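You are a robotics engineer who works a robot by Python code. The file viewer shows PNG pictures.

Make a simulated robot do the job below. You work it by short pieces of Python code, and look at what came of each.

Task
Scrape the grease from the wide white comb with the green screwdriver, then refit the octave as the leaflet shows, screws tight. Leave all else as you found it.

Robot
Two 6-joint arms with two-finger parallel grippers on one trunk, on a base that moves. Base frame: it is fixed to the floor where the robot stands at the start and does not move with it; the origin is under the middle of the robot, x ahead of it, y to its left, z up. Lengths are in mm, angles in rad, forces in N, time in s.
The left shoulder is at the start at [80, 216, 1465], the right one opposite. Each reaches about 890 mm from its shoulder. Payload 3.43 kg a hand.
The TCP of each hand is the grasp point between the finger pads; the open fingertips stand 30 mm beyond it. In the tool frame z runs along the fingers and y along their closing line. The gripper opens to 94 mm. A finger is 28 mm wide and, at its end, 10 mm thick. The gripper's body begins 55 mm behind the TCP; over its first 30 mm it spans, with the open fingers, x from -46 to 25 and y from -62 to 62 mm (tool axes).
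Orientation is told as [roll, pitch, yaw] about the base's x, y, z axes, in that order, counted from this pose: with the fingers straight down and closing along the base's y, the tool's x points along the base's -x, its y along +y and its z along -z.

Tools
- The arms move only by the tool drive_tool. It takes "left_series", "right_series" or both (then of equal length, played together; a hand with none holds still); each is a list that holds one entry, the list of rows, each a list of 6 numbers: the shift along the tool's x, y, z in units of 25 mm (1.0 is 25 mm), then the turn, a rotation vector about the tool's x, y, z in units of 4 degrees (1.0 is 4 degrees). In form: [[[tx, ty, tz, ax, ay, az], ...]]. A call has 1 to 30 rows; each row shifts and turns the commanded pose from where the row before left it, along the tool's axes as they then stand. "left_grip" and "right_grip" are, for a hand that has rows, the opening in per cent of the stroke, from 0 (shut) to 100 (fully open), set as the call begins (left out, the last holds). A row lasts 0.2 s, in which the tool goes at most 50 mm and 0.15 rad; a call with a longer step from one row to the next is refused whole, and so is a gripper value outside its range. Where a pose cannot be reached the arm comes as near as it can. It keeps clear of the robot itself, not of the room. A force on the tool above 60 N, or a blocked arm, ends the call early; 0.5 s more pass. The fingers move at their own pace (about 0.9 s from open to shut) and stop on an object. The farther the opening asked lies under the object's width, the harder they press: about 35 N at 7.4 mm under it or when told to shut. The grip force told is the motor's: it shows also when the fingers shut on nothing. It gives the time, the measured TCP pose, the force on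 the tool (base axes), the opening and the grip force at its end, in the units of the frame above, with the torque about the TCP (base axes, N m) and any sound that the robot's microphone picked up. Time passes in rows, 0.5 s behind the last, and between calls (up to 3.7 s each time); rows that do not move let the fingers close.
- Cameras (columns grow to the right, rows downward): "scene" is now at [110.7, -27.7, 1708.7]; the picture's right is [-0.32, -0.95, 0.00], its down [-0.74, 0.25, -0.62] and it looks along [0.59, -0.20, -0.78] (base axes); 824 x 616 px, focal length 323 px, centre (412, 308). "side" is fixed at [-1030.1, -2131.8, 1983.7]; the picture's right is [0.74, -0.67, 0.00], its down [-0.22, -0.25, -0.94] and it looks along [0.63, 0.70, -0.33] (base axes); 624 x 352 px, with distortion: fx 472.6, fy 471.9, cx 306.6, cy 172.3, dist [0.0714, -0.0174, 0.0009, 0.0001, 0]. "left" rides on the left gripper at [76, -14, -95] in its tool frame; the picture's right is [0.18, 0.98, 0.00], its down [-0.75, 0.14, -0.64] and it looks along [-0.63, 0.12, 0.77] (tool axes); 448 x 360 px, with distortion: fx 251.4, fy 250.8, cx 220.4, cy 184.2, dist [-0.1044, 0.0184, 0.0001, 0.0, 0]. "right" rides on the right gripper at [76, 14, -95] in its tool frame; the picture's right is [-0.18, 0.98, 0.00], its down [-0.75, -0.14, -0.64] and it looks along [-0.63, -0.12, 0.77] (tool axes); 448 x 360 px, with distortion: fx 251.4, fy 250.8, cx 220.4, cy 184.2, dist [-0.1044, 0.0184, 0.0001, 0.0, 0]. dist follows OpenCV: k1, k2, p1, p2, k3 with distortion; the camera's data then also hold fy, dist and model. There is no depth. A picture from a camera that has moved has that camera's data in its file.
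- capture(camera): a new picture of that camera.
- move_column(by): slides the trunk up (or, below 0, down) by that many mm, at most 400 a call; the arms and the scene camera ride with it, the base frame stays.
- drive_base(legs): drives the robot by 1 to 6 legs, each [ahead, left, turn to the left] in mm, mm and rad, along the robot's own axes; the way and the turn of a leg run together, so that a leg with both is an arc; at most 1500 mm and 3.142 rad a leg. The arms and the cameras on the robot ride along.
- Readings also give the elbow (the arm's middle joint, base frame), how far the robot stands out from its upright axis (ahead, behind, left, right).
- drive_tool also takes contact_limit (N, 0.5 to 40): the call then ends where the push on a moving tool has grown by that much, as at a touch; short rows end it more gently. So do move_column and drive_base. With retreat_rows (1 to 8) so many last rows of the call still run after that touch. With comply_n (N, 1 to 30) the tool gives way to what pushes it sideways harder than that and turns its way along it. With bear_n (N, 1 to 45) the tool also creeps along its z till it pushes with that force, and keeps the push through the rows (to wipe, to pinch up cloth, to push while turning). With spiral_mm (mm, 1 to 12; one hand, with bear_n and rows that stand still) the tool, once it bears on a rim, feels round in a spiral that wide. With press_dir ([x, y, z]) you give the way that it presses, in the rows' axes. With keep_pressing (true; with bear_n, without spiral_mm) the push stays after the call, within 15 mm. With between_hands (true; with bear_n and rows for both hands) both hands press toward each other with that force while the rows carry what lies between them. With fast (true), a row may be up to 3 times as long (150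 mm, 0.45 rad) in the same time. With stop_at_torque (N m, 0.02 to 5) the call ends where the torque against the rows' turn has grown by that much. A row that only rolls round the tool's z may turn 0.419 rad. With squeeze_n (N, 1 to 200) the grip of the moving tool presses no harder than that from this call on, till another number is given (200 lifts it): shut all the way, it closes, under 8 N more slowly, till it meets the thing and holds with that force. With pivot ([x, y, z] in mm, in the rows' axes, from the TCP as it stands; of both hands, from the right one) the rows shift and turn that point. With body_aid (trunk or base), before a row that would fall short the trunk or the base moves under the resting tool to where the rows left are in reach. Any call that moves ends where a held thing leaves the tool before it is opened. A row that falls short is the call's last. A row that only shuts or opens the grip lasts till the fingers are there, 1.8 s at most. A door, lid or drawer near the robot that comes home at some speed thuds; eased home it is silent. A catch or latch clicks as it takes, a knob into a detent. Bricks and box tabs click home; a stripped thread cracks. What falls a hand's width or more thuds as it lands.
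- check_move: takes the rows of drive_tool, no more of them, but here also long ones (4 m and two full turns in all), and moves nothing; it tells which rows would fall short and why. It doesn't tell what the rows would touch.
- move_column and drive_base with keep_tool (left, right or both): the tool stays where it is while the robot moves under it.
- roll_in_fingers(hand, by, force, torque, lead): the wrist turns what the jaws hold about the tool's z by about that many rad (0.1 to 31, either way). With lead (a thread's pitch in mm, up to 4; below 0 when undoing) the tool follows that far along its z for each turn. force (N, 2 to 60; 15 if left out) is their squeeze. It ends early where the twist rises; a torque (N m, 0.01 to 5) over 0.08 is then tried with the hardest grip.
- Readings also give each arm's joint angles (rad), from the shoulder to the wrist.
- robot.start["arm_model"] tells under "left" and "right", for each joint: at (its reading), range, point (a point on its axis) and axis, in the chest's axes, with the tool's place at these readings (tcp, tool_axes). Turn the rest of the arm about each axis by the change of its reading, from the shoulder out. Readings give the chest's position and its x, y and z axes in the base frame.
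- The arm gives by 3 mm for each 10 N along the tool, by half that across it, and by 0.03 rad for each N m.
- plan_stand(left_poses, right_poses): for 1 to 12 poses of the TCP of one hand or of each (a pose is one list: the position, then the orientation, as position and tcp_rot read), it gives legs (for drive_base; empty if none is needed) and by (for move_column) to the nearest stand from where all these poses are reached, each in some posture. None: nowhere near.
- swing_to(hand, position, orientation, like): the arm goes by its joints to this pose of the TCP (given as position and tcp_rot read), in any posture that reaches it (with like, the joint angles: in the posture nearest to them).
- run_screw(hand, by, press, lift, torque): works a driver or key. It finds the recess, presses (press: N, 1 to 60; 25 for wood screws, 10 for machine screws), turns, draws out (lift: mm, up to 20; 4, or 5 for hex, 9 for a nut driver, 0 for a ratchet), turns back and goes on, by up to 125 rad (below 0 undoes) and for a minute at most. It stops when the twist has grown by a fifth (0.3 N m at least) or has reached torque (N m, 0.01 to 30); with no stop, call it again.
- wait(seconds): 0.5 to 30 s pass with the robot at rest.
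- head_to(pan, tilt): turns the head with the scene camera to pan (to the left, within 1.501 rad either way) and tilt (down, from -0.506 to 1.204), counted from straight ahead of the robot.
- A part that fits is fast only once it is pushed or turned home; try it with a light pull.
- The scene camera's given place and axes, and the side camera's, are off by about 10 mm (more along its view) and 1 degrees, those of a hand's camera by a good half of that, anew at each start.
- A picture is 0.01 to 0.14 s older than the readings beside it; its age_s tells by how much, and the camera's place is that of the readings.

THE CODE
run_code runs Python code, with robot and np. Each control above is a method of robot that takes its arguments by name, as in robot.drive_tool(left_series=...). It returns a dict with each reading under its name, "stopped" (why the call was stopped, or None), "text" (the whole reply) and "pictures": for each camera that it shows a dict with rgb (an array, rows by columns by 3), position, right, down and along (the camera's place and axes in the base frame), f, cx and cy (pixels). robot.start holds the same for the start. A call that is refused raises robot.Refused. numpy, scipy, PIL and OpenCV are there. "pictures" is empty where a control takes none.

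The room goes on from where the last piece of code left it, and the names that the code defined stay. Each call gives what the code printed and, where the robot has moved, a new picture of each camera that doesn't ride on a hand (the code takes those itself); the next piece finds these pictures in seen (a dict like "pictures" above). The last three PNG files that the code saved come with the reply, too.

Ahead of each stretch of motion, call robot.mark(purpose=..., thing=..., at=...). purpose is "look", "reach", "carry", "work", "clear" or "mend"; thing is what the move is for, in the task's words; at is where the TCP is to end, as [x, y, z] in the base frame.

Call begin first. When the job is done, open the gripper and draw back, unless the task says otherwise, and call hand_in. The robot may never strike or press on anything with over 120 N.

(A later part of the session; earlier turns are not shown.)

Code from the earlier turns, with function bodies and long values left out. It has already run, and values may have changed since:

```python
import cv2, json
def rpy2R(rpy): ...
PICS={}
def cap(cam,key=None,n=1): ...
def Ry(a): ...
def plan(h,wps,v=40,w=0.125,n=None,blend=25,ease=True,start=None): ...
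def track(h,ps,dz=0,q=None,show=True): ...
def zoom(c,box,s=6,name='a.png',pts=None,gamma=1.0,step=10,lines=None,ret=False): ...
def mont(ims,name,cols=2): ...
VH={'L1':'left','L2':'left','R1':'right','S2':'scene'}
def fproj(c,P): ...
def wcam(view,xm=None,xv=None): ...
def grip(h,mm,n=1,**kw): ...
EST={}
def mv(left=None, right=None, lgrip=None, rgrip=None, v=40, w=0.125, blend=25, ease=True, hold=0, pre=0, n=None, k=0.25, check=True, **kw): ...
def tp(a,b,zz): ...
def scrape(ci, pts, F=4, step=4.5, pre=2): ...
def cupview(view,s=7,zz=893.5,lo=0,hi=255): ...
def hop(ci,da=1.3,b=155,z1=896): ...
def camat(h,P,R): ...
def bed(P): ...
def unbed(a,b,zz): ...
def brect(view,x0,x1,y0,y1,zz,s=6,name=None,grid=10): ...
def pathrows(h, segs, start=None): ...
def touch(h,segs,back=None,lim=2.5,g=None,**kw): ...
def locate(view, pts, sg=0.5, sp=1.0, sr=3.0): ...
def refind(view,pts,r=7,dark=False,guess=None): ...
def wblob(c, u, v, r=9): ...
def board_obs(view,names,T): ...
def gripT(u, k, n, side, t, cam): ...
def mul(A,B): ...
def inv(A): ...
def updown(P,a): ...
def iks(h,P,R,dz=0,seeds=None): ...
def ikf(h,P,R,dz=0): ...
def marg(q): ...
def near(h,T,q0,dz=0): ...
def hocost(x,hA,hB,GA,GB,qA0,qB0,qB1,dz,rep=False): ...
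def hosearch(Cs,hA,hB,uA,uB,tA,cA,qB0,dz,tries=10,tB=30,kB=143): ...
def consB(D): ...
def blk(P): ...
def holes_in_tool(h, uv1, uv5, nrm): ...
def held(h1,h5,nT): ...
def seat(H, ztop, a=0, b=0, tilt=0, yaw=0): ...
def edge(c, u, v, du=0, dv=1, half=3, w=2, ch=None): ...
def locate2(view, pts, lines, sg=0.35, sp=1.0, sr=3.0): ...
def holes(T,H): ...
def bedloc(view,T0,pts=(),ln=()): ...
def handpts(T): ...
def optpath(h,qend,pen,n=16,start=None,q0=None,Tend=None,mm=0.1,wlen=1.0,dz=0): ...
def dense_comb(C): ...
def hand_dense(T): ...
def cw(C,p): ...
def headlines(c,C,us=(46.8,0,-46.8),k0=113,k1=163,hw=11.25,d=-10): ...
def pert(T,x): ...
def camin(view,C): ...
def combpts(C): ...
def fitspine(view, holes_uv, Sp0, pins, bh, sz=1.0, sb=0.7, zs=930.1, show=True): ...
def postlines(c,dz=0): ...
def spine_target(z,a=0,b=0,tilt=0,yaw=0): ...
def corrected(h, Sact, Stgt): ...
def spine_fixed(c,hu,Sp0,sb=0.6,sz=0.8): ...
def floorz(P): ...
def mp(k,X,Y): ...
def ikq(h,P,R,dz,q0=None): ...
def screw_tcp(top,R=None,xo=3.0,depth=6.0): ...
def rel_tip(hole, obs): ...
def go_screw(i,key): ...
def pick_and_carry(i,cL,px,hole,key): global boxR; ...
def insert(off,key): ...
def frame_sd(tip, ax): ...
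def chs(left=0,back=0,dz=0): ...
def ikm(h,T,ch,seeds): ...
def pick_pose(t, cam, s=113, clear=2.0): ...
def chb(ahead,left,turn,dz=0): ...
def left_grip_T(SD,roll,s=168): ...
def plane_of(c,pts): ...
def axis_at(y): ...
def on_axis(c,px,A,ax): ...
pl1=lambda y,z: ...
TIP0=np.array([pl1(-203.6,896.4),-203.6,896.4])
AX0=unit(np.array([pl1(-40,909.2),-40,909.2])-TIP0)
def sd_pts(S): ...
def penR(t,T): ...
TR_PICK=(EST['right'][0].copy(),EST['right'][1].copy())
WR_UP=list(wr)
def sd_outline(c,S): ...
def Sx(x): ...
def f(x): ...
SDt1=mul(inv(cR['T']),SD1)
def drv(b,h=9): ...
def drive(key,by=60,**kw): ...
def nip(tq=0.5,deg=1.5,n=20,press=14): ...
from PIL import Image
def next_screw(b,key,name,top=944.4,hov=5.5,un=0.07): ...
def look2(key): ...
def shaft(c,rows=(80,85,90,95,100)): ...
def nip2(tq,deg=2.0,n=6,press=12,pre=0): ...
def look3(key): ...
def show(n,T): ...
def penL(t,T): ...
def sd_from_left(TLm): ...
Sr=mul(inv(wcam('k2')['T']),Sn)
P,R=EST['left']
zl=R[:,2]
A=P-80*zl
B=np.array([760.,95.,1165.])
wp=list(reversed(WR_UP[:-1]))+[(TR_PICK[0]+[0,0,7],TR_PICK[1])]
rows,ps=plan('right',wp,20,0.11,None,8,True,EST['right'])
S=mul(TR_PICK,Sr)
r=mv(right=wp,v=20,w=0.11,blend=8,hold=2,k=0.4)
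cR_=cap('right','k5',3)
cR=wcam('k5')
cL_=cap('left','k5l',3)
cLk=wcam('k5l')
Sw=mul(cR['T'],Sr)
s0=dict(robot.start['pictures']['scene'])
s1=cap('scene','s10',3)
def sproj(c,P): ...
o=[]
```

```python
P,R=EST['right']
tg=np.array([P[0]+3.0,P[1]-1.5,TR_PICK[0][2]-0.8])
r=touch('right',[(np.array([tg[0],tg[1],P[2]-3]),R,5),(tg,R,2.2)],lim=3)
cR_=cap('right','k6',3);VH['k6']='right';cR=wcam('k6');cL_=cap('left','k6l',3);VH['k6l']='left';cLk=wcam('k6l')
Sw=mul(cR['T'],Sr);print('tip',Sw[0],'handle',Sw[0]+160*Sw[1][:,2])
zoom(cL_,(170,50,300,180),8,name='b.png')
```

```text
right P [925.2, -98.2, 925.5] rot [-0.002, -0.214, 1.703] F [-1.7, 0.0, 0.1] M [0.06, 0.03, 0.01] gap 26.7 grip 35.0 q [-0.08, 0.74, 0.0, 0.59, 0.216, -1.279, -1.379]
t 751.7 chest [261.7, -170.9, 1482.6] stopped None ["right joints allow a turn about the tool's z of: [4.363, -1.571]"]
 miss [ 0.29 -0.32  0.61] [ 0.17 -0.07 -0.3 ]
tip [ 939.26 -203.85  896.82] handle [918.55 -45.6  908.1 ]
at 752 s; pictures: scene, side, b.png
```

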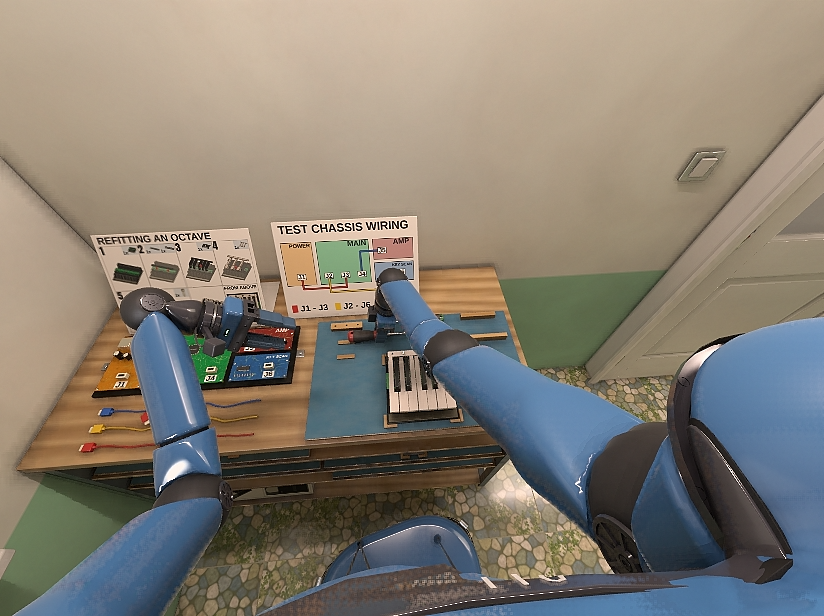

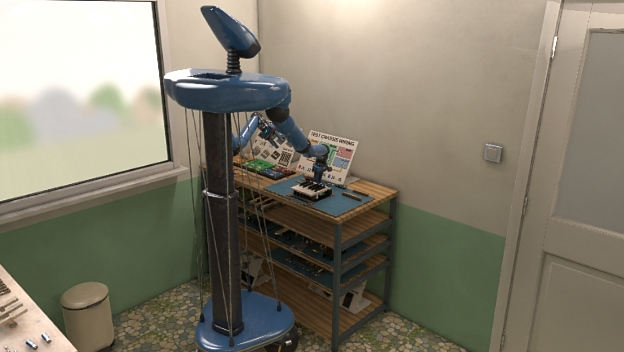

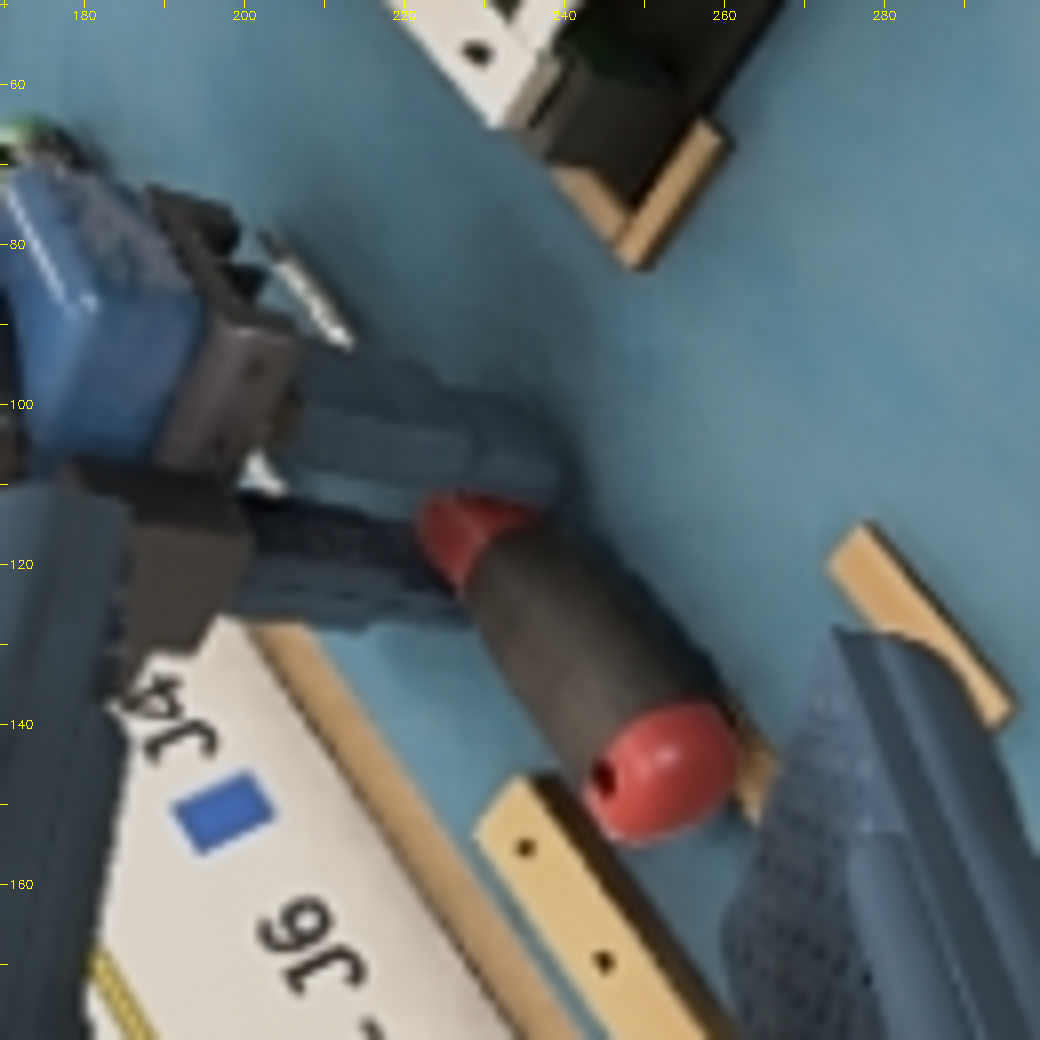

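```python
B=np.array([735.,-345.,1130.])
robot.mark(purpose='clear',thing='red screwdriver',at=[float(x) for x in B])
r=grip('right',44)
P,R=EST['right'];Rb=rpy2R([0,-0.25,1.45])
wp=[(P+[0,-3,45],R),(P+[-25,-30,130],R),(B,Rb)]
rows,ps=plan('right',wp,36,0.125,None,25,True,EST['right']);q,e,m=track('right',ps)
for T in ps: print(np.round(T[0]))
```

```text
right P [924.9, -97.8, 925.2] rot [-0.003, -0.215, 1.706] F [0.6, -0.4, 0.2] M [0.01, 0.0, 0.0] gap 43.6 grip 0.0 q [-0.08, 0.737, 0.0, 0.59, 0.216, -1.278, -1.379]
t 752.9 chest [261.8, -170.9, 1482.6] stopped None ['left_mean force: [0.2, -0.13, -0.33]', 'right_mean force: [0.51, -0.07, 0.22]', "right joints allow a turn about the tool's z of: [4.363, -1.571]"]
right rows 13 ik err 70.7 margin 0.00 dq 0.21 q [ 0.41 -0.05  0.    2.25  0.31 -2.01 -1.38]
[925. -99. 945.]
[ 922. -104.  980.]
[ 913. -114. 1012.]
[ 902. -126. 1044.]
[ 884. -150. 1062.]
[ 863. -177. 1072.]
[ 842. -204. 1081.]
[ 821. -232. 1091.]
[ 800. -259. 1100.]
[ 780. -286. 1110.]
[ 759. -314. 1119.]
[ 742. -335. 1127.]
[ 735. -345. 1130.]
at 753 s; pictures: scene, side
```

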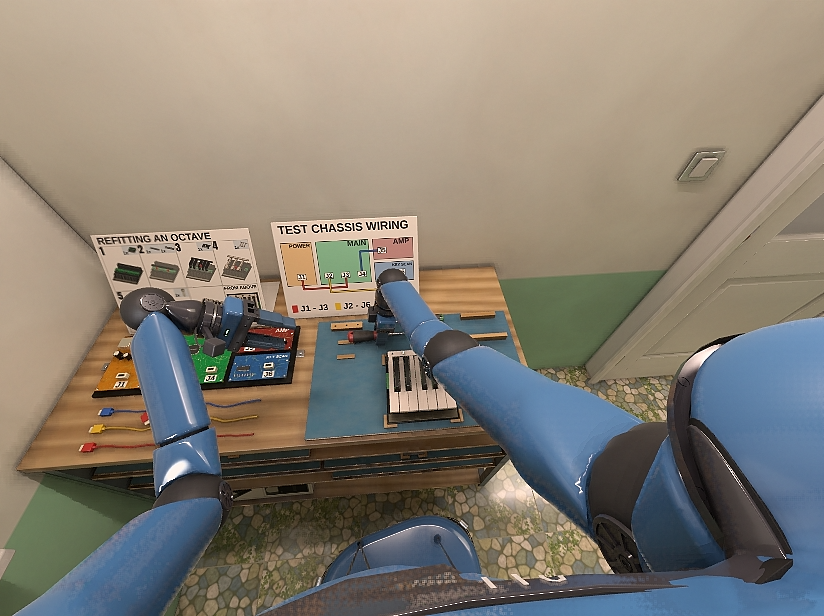

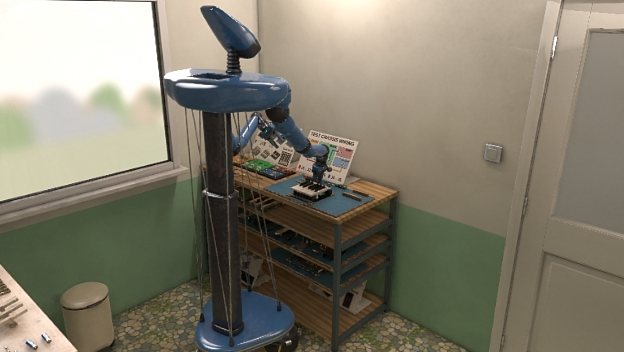

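```python
Rb=Ry(-0.55)@rpy2R([0,-0.25,1.55]);B=np.array([770.,-350.,1130.])
wp=[(P+[0,-3,45],R),(P+[-20,-30,125],Ry(-0.08)@R),(B,Rb)]
rows,ps=plan('right',wp,36,0.125,None,25,True,EST['right']);q,e,m=track('right',ps);print(Rb[:,2])
for T in ps:
    H=hand_dense(T);print(np.round(T[0]),'low %.0f'%H[:,2].min(),'sign %.0f'%((1000+(H[:,2]-892)*0.577-H[:,0]).min()))
if e<1 and m>0.03:
    robot.mark(purpose='clear',thing='red screwdriver',at=[float(x) for x in B])
    r=mv(right=wp,v=36,blend=25)
    cR_=cap('right','k7',4);VH['k7']='right';cL_=cap('left','k7l',4);VH['k7l']='left';s=cap('scene','s11',4)
    zoom(cR_,(0,0,448,360),3,name='a.png');zoom(s,(300,295,540,445),7,name='b.png');zoom(cL_,(100,0,340,200),6,name='c.png')
```

```text
right rows 13 ik err 0.0 margin 0.18 dq 0.21 q [ 0.48 -0.09  0.    2.38  0.35 -1.77 -1.64]
[ 0.51  0.25 -0.82]
[925. -99. 944.] low 914 sign 59
[ 923. -104.  978.] low 948 sign 81
[ 915. -114. 1009.] low 979 sign 106
[ 906. -126. 1040.] low 1008 sign 132
[ 891. -150. 1058.] low 1025 sign 157
[ 874. -178. 1068.] low 1034 sign 180
[ 857. -206. 1078.] low 1042 sign 202
[ 840. -234. 1088.] low 1051 sign 225
[ 823. -262. 1098.] low 1060 sign 248
[ 807. -290. 1108.] low 1069 sign 271
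[ 790. -318. 1118.] low 1079 sign 294
[ 776. -340. 1126.] low 1086 sign 313
[ 770. -350. 1130.] low 1090 sign 321
right P [769.2, -349.7, 1128.9] rot [-0.564, -0.222, 1.686] F [0.1, -0.4, 0.0] M [0.01, 0.02, -0.02] gap 43.6 grip 0.1 q [0.476, -0.091, 0.0, 2.381, 0.342, -1.768, -1.639]
t 756.6 chest [261.6, -171.0, 1482.6] stopped None ["right joints allow a turn about the tool's z of: [4.538, -1.222]"]
 miss right [-0.8  0.3 -1.1] [-0.08  0.08  0.02]
at 757 s; pictures: scene, side, a.png, b.png, c.png
```

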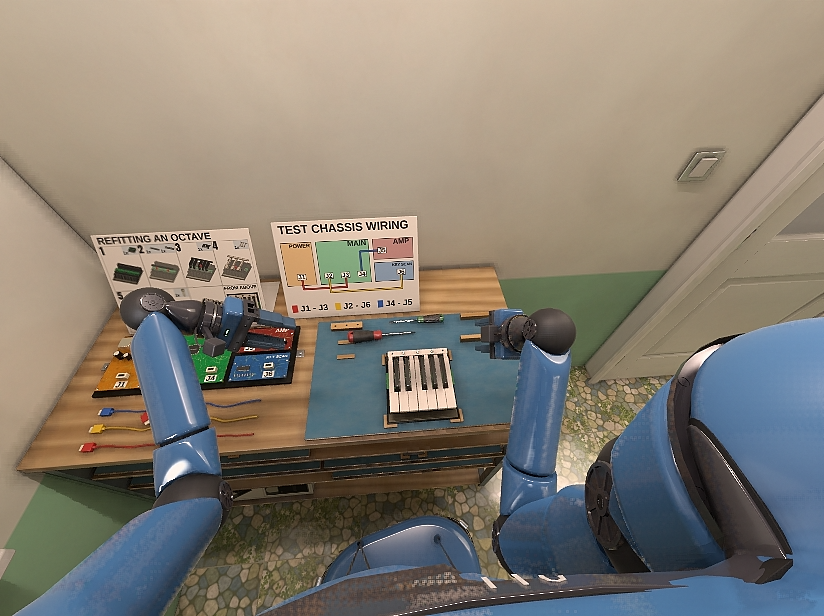

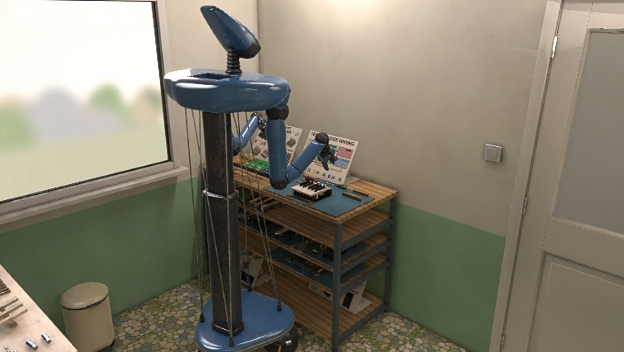

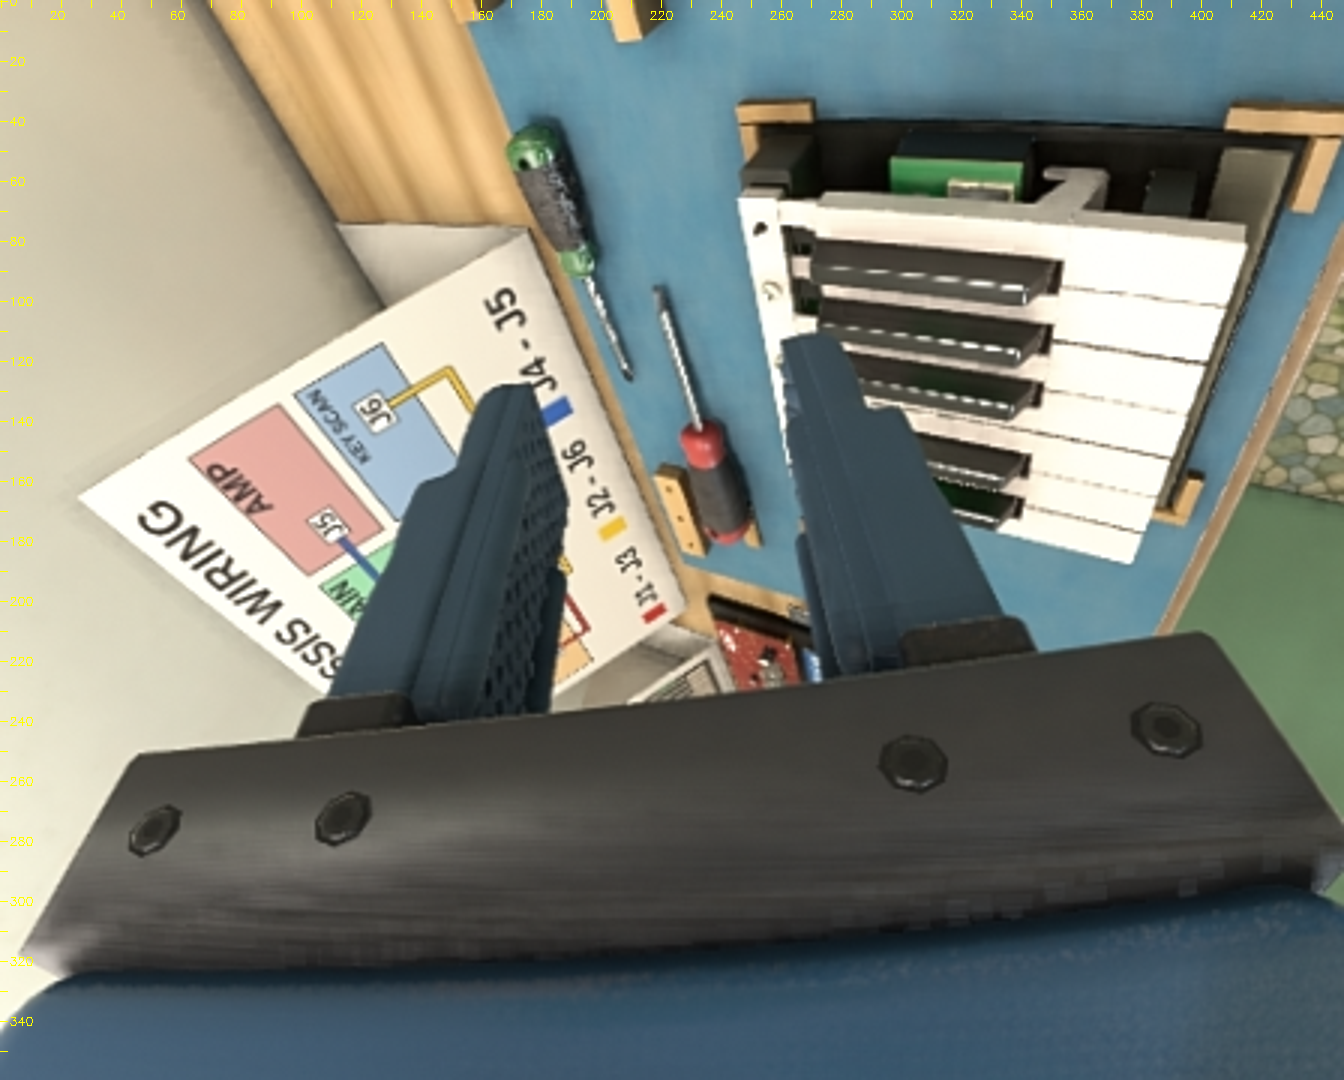

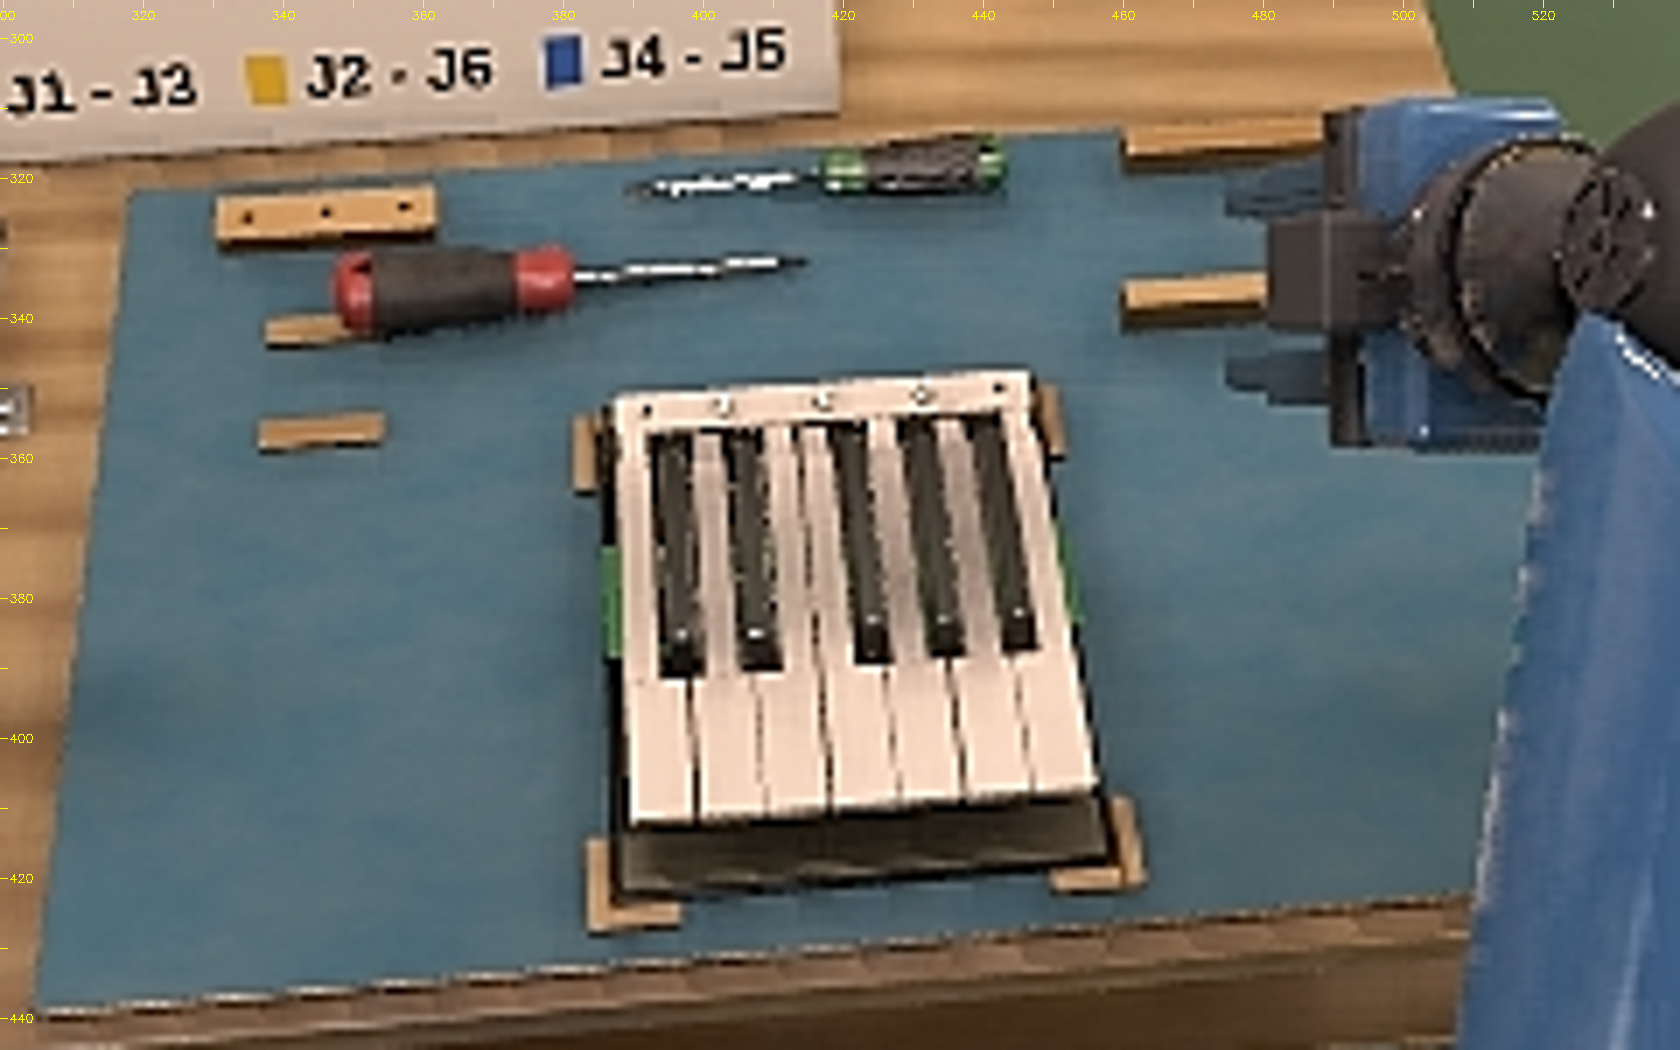

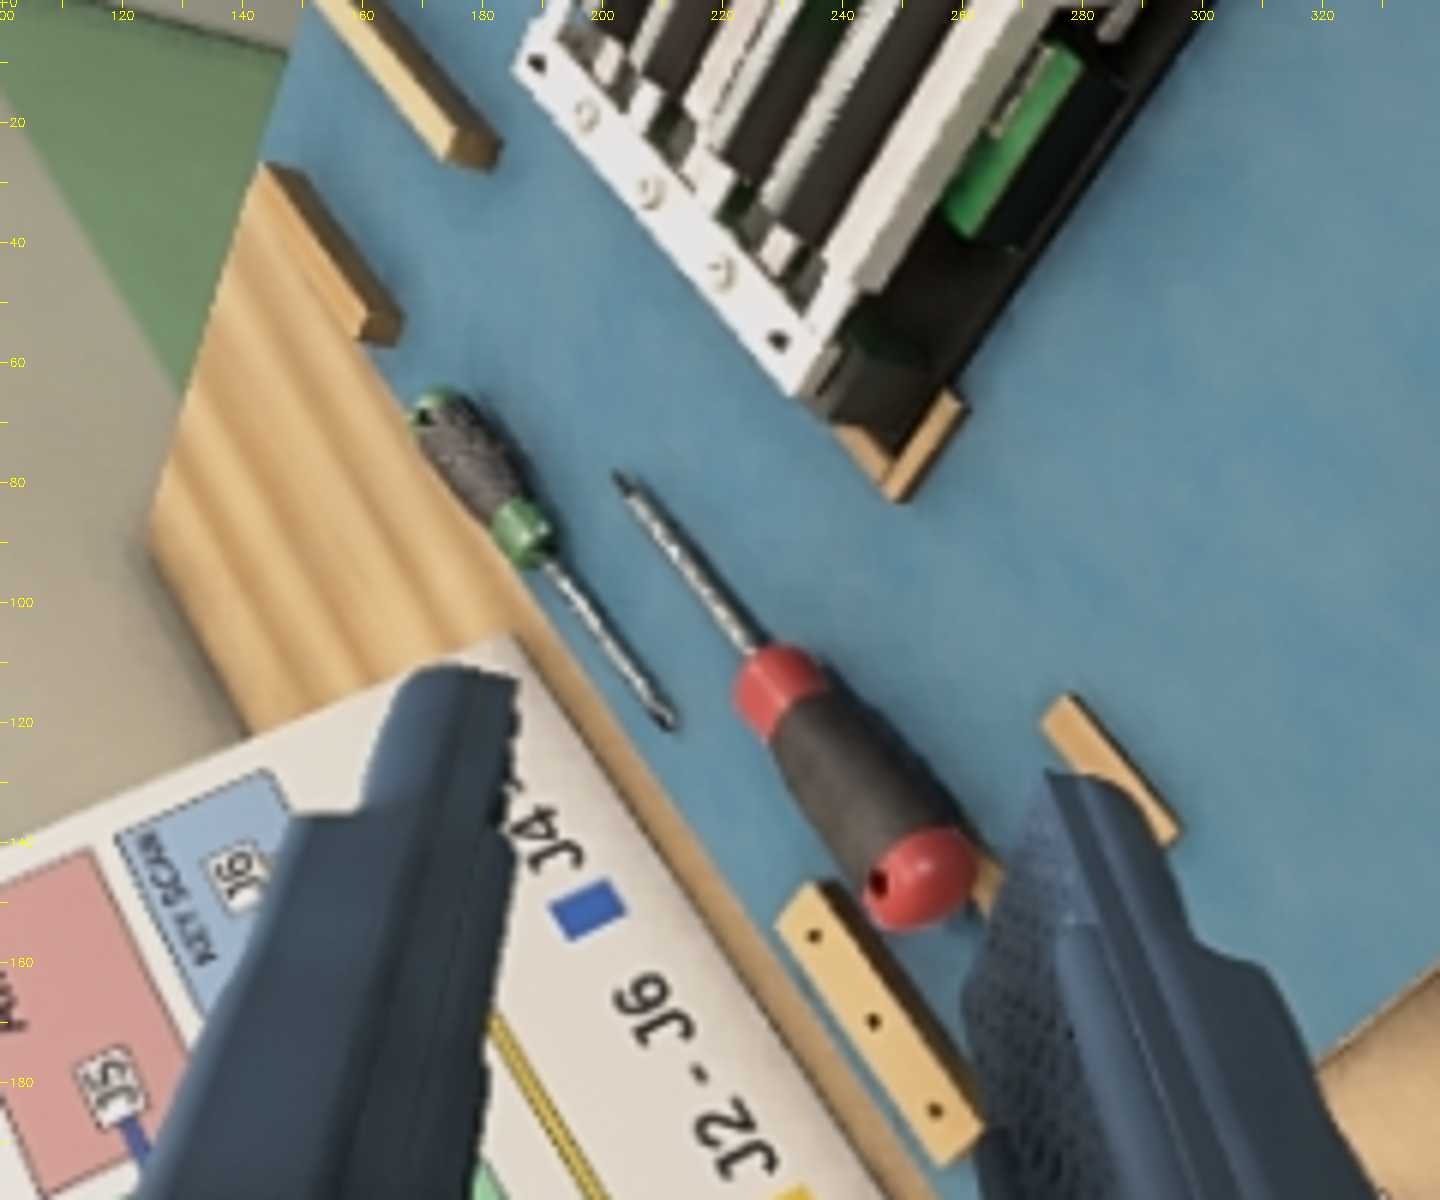

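```python
sd0=dict(robot.start['pictures']['side']);sd1=cap('side','sideEnd',4)
mont([zoom(sd0,(215,110,405,230),5,ret=True),zoom(sd1,(215,110,405,230),5,ret=True)],'a.png')
def ortho_view(c,z=893,s=1.0):
    xs=np.arange(1080,600,-1/s);ys=np.arange(850,-560,-1/s);X,Y=np.meshgrid(xs,ys,indexing='ij')
    uv=sproj(c,np.c_[X.ravel(),Y.ravel(),np.full(X.size,z)]).astype(np.float32)
    return cv2.remap(np.asarray(c['rgb']),uv[:,0].reshape(X.shape),uv[:,1].reshape(X.shape),cv2.INTER_CUBIC)
Image.fromarray(np.vstack([ortho_view(s0,s=1.2),ortho_view(PICS['s11'],s=1.2)])).save('b.png')
```

```text
at 757 s; pictures: a.png, b.png
```

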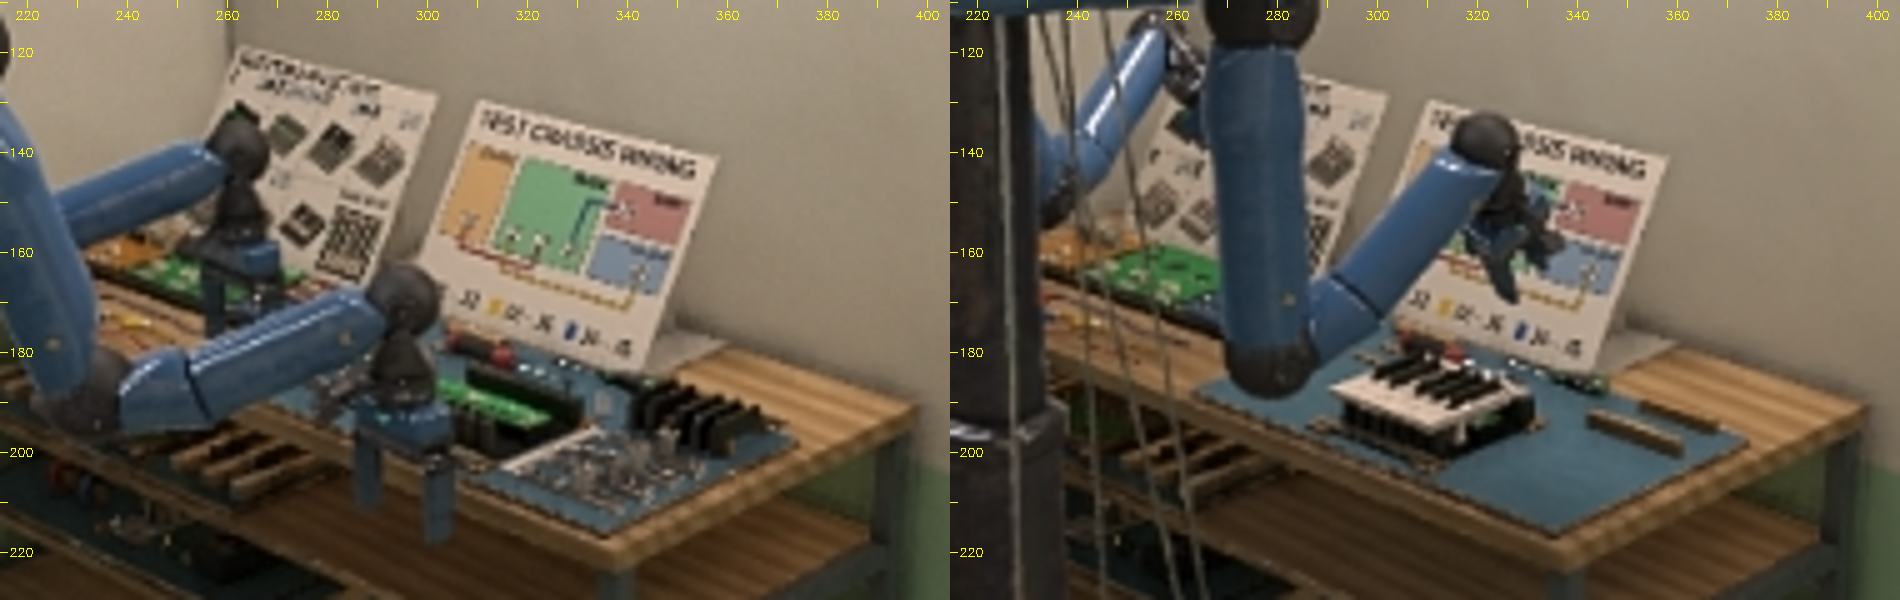

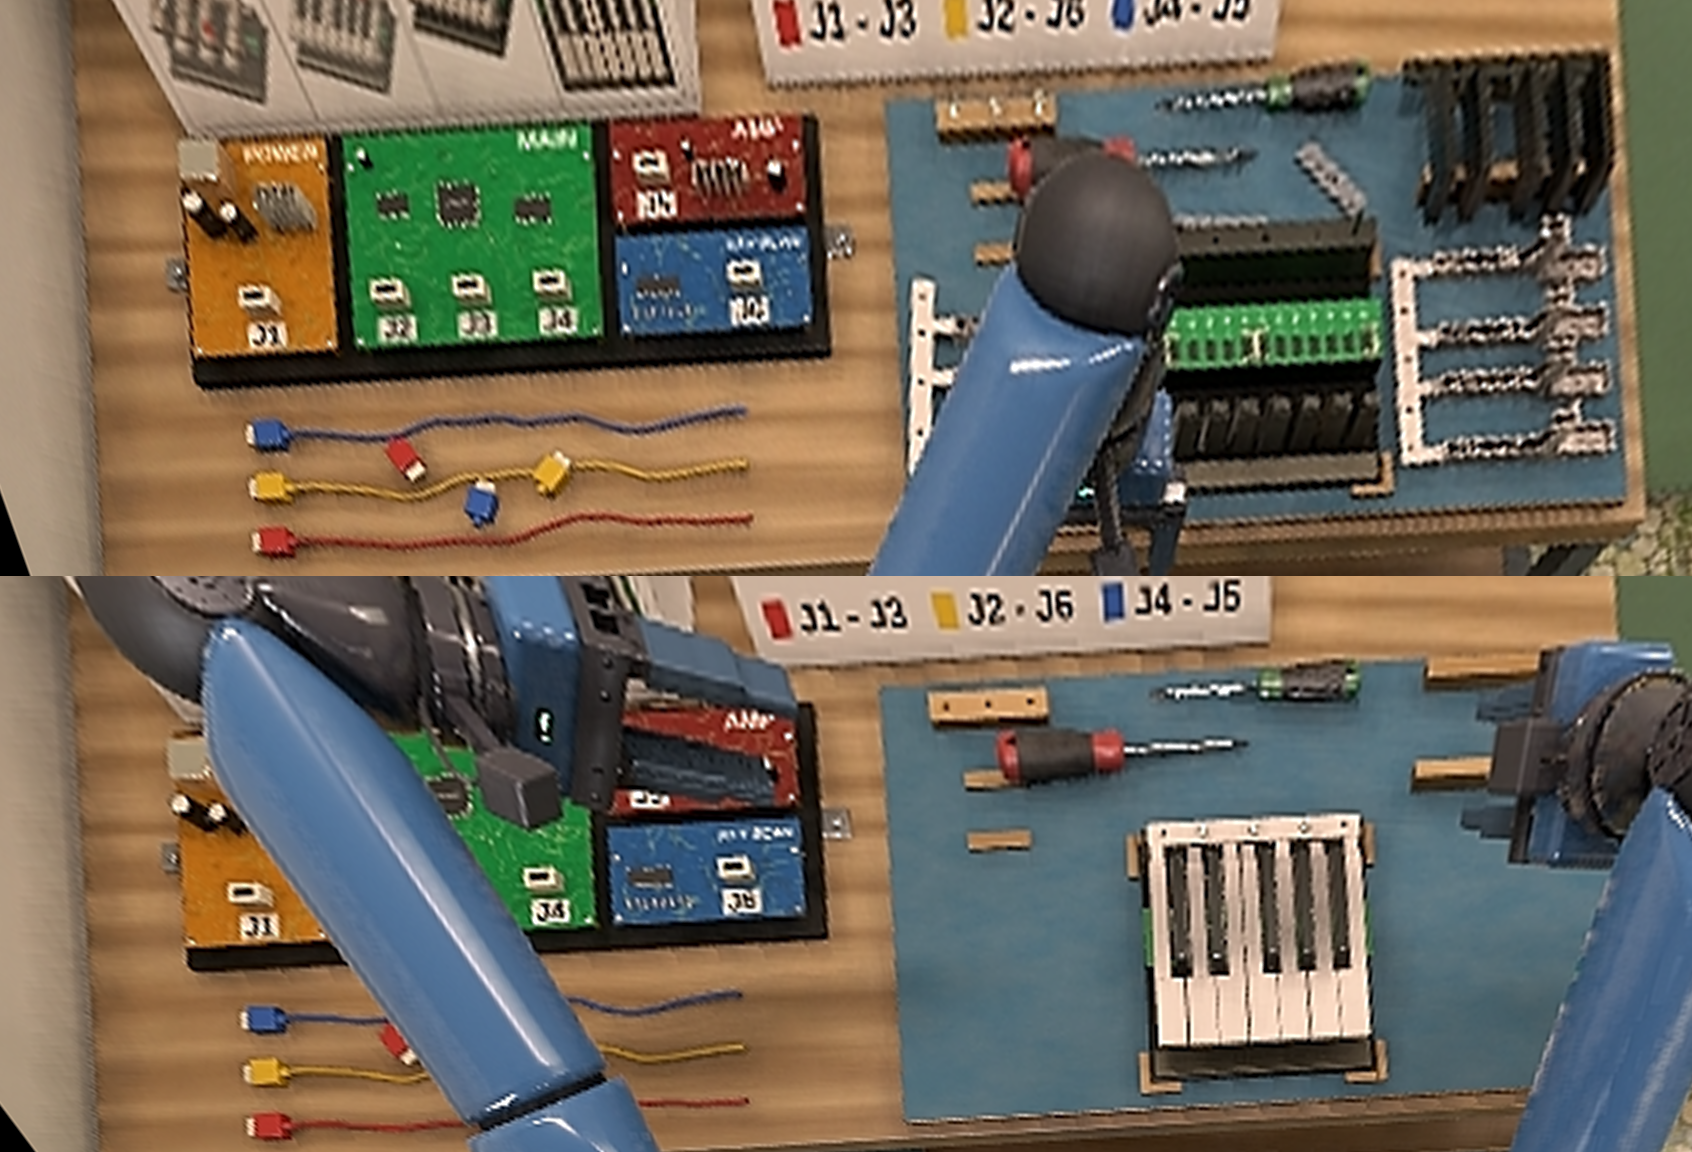

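Request:
hand_in()

```text
Handed in.
```

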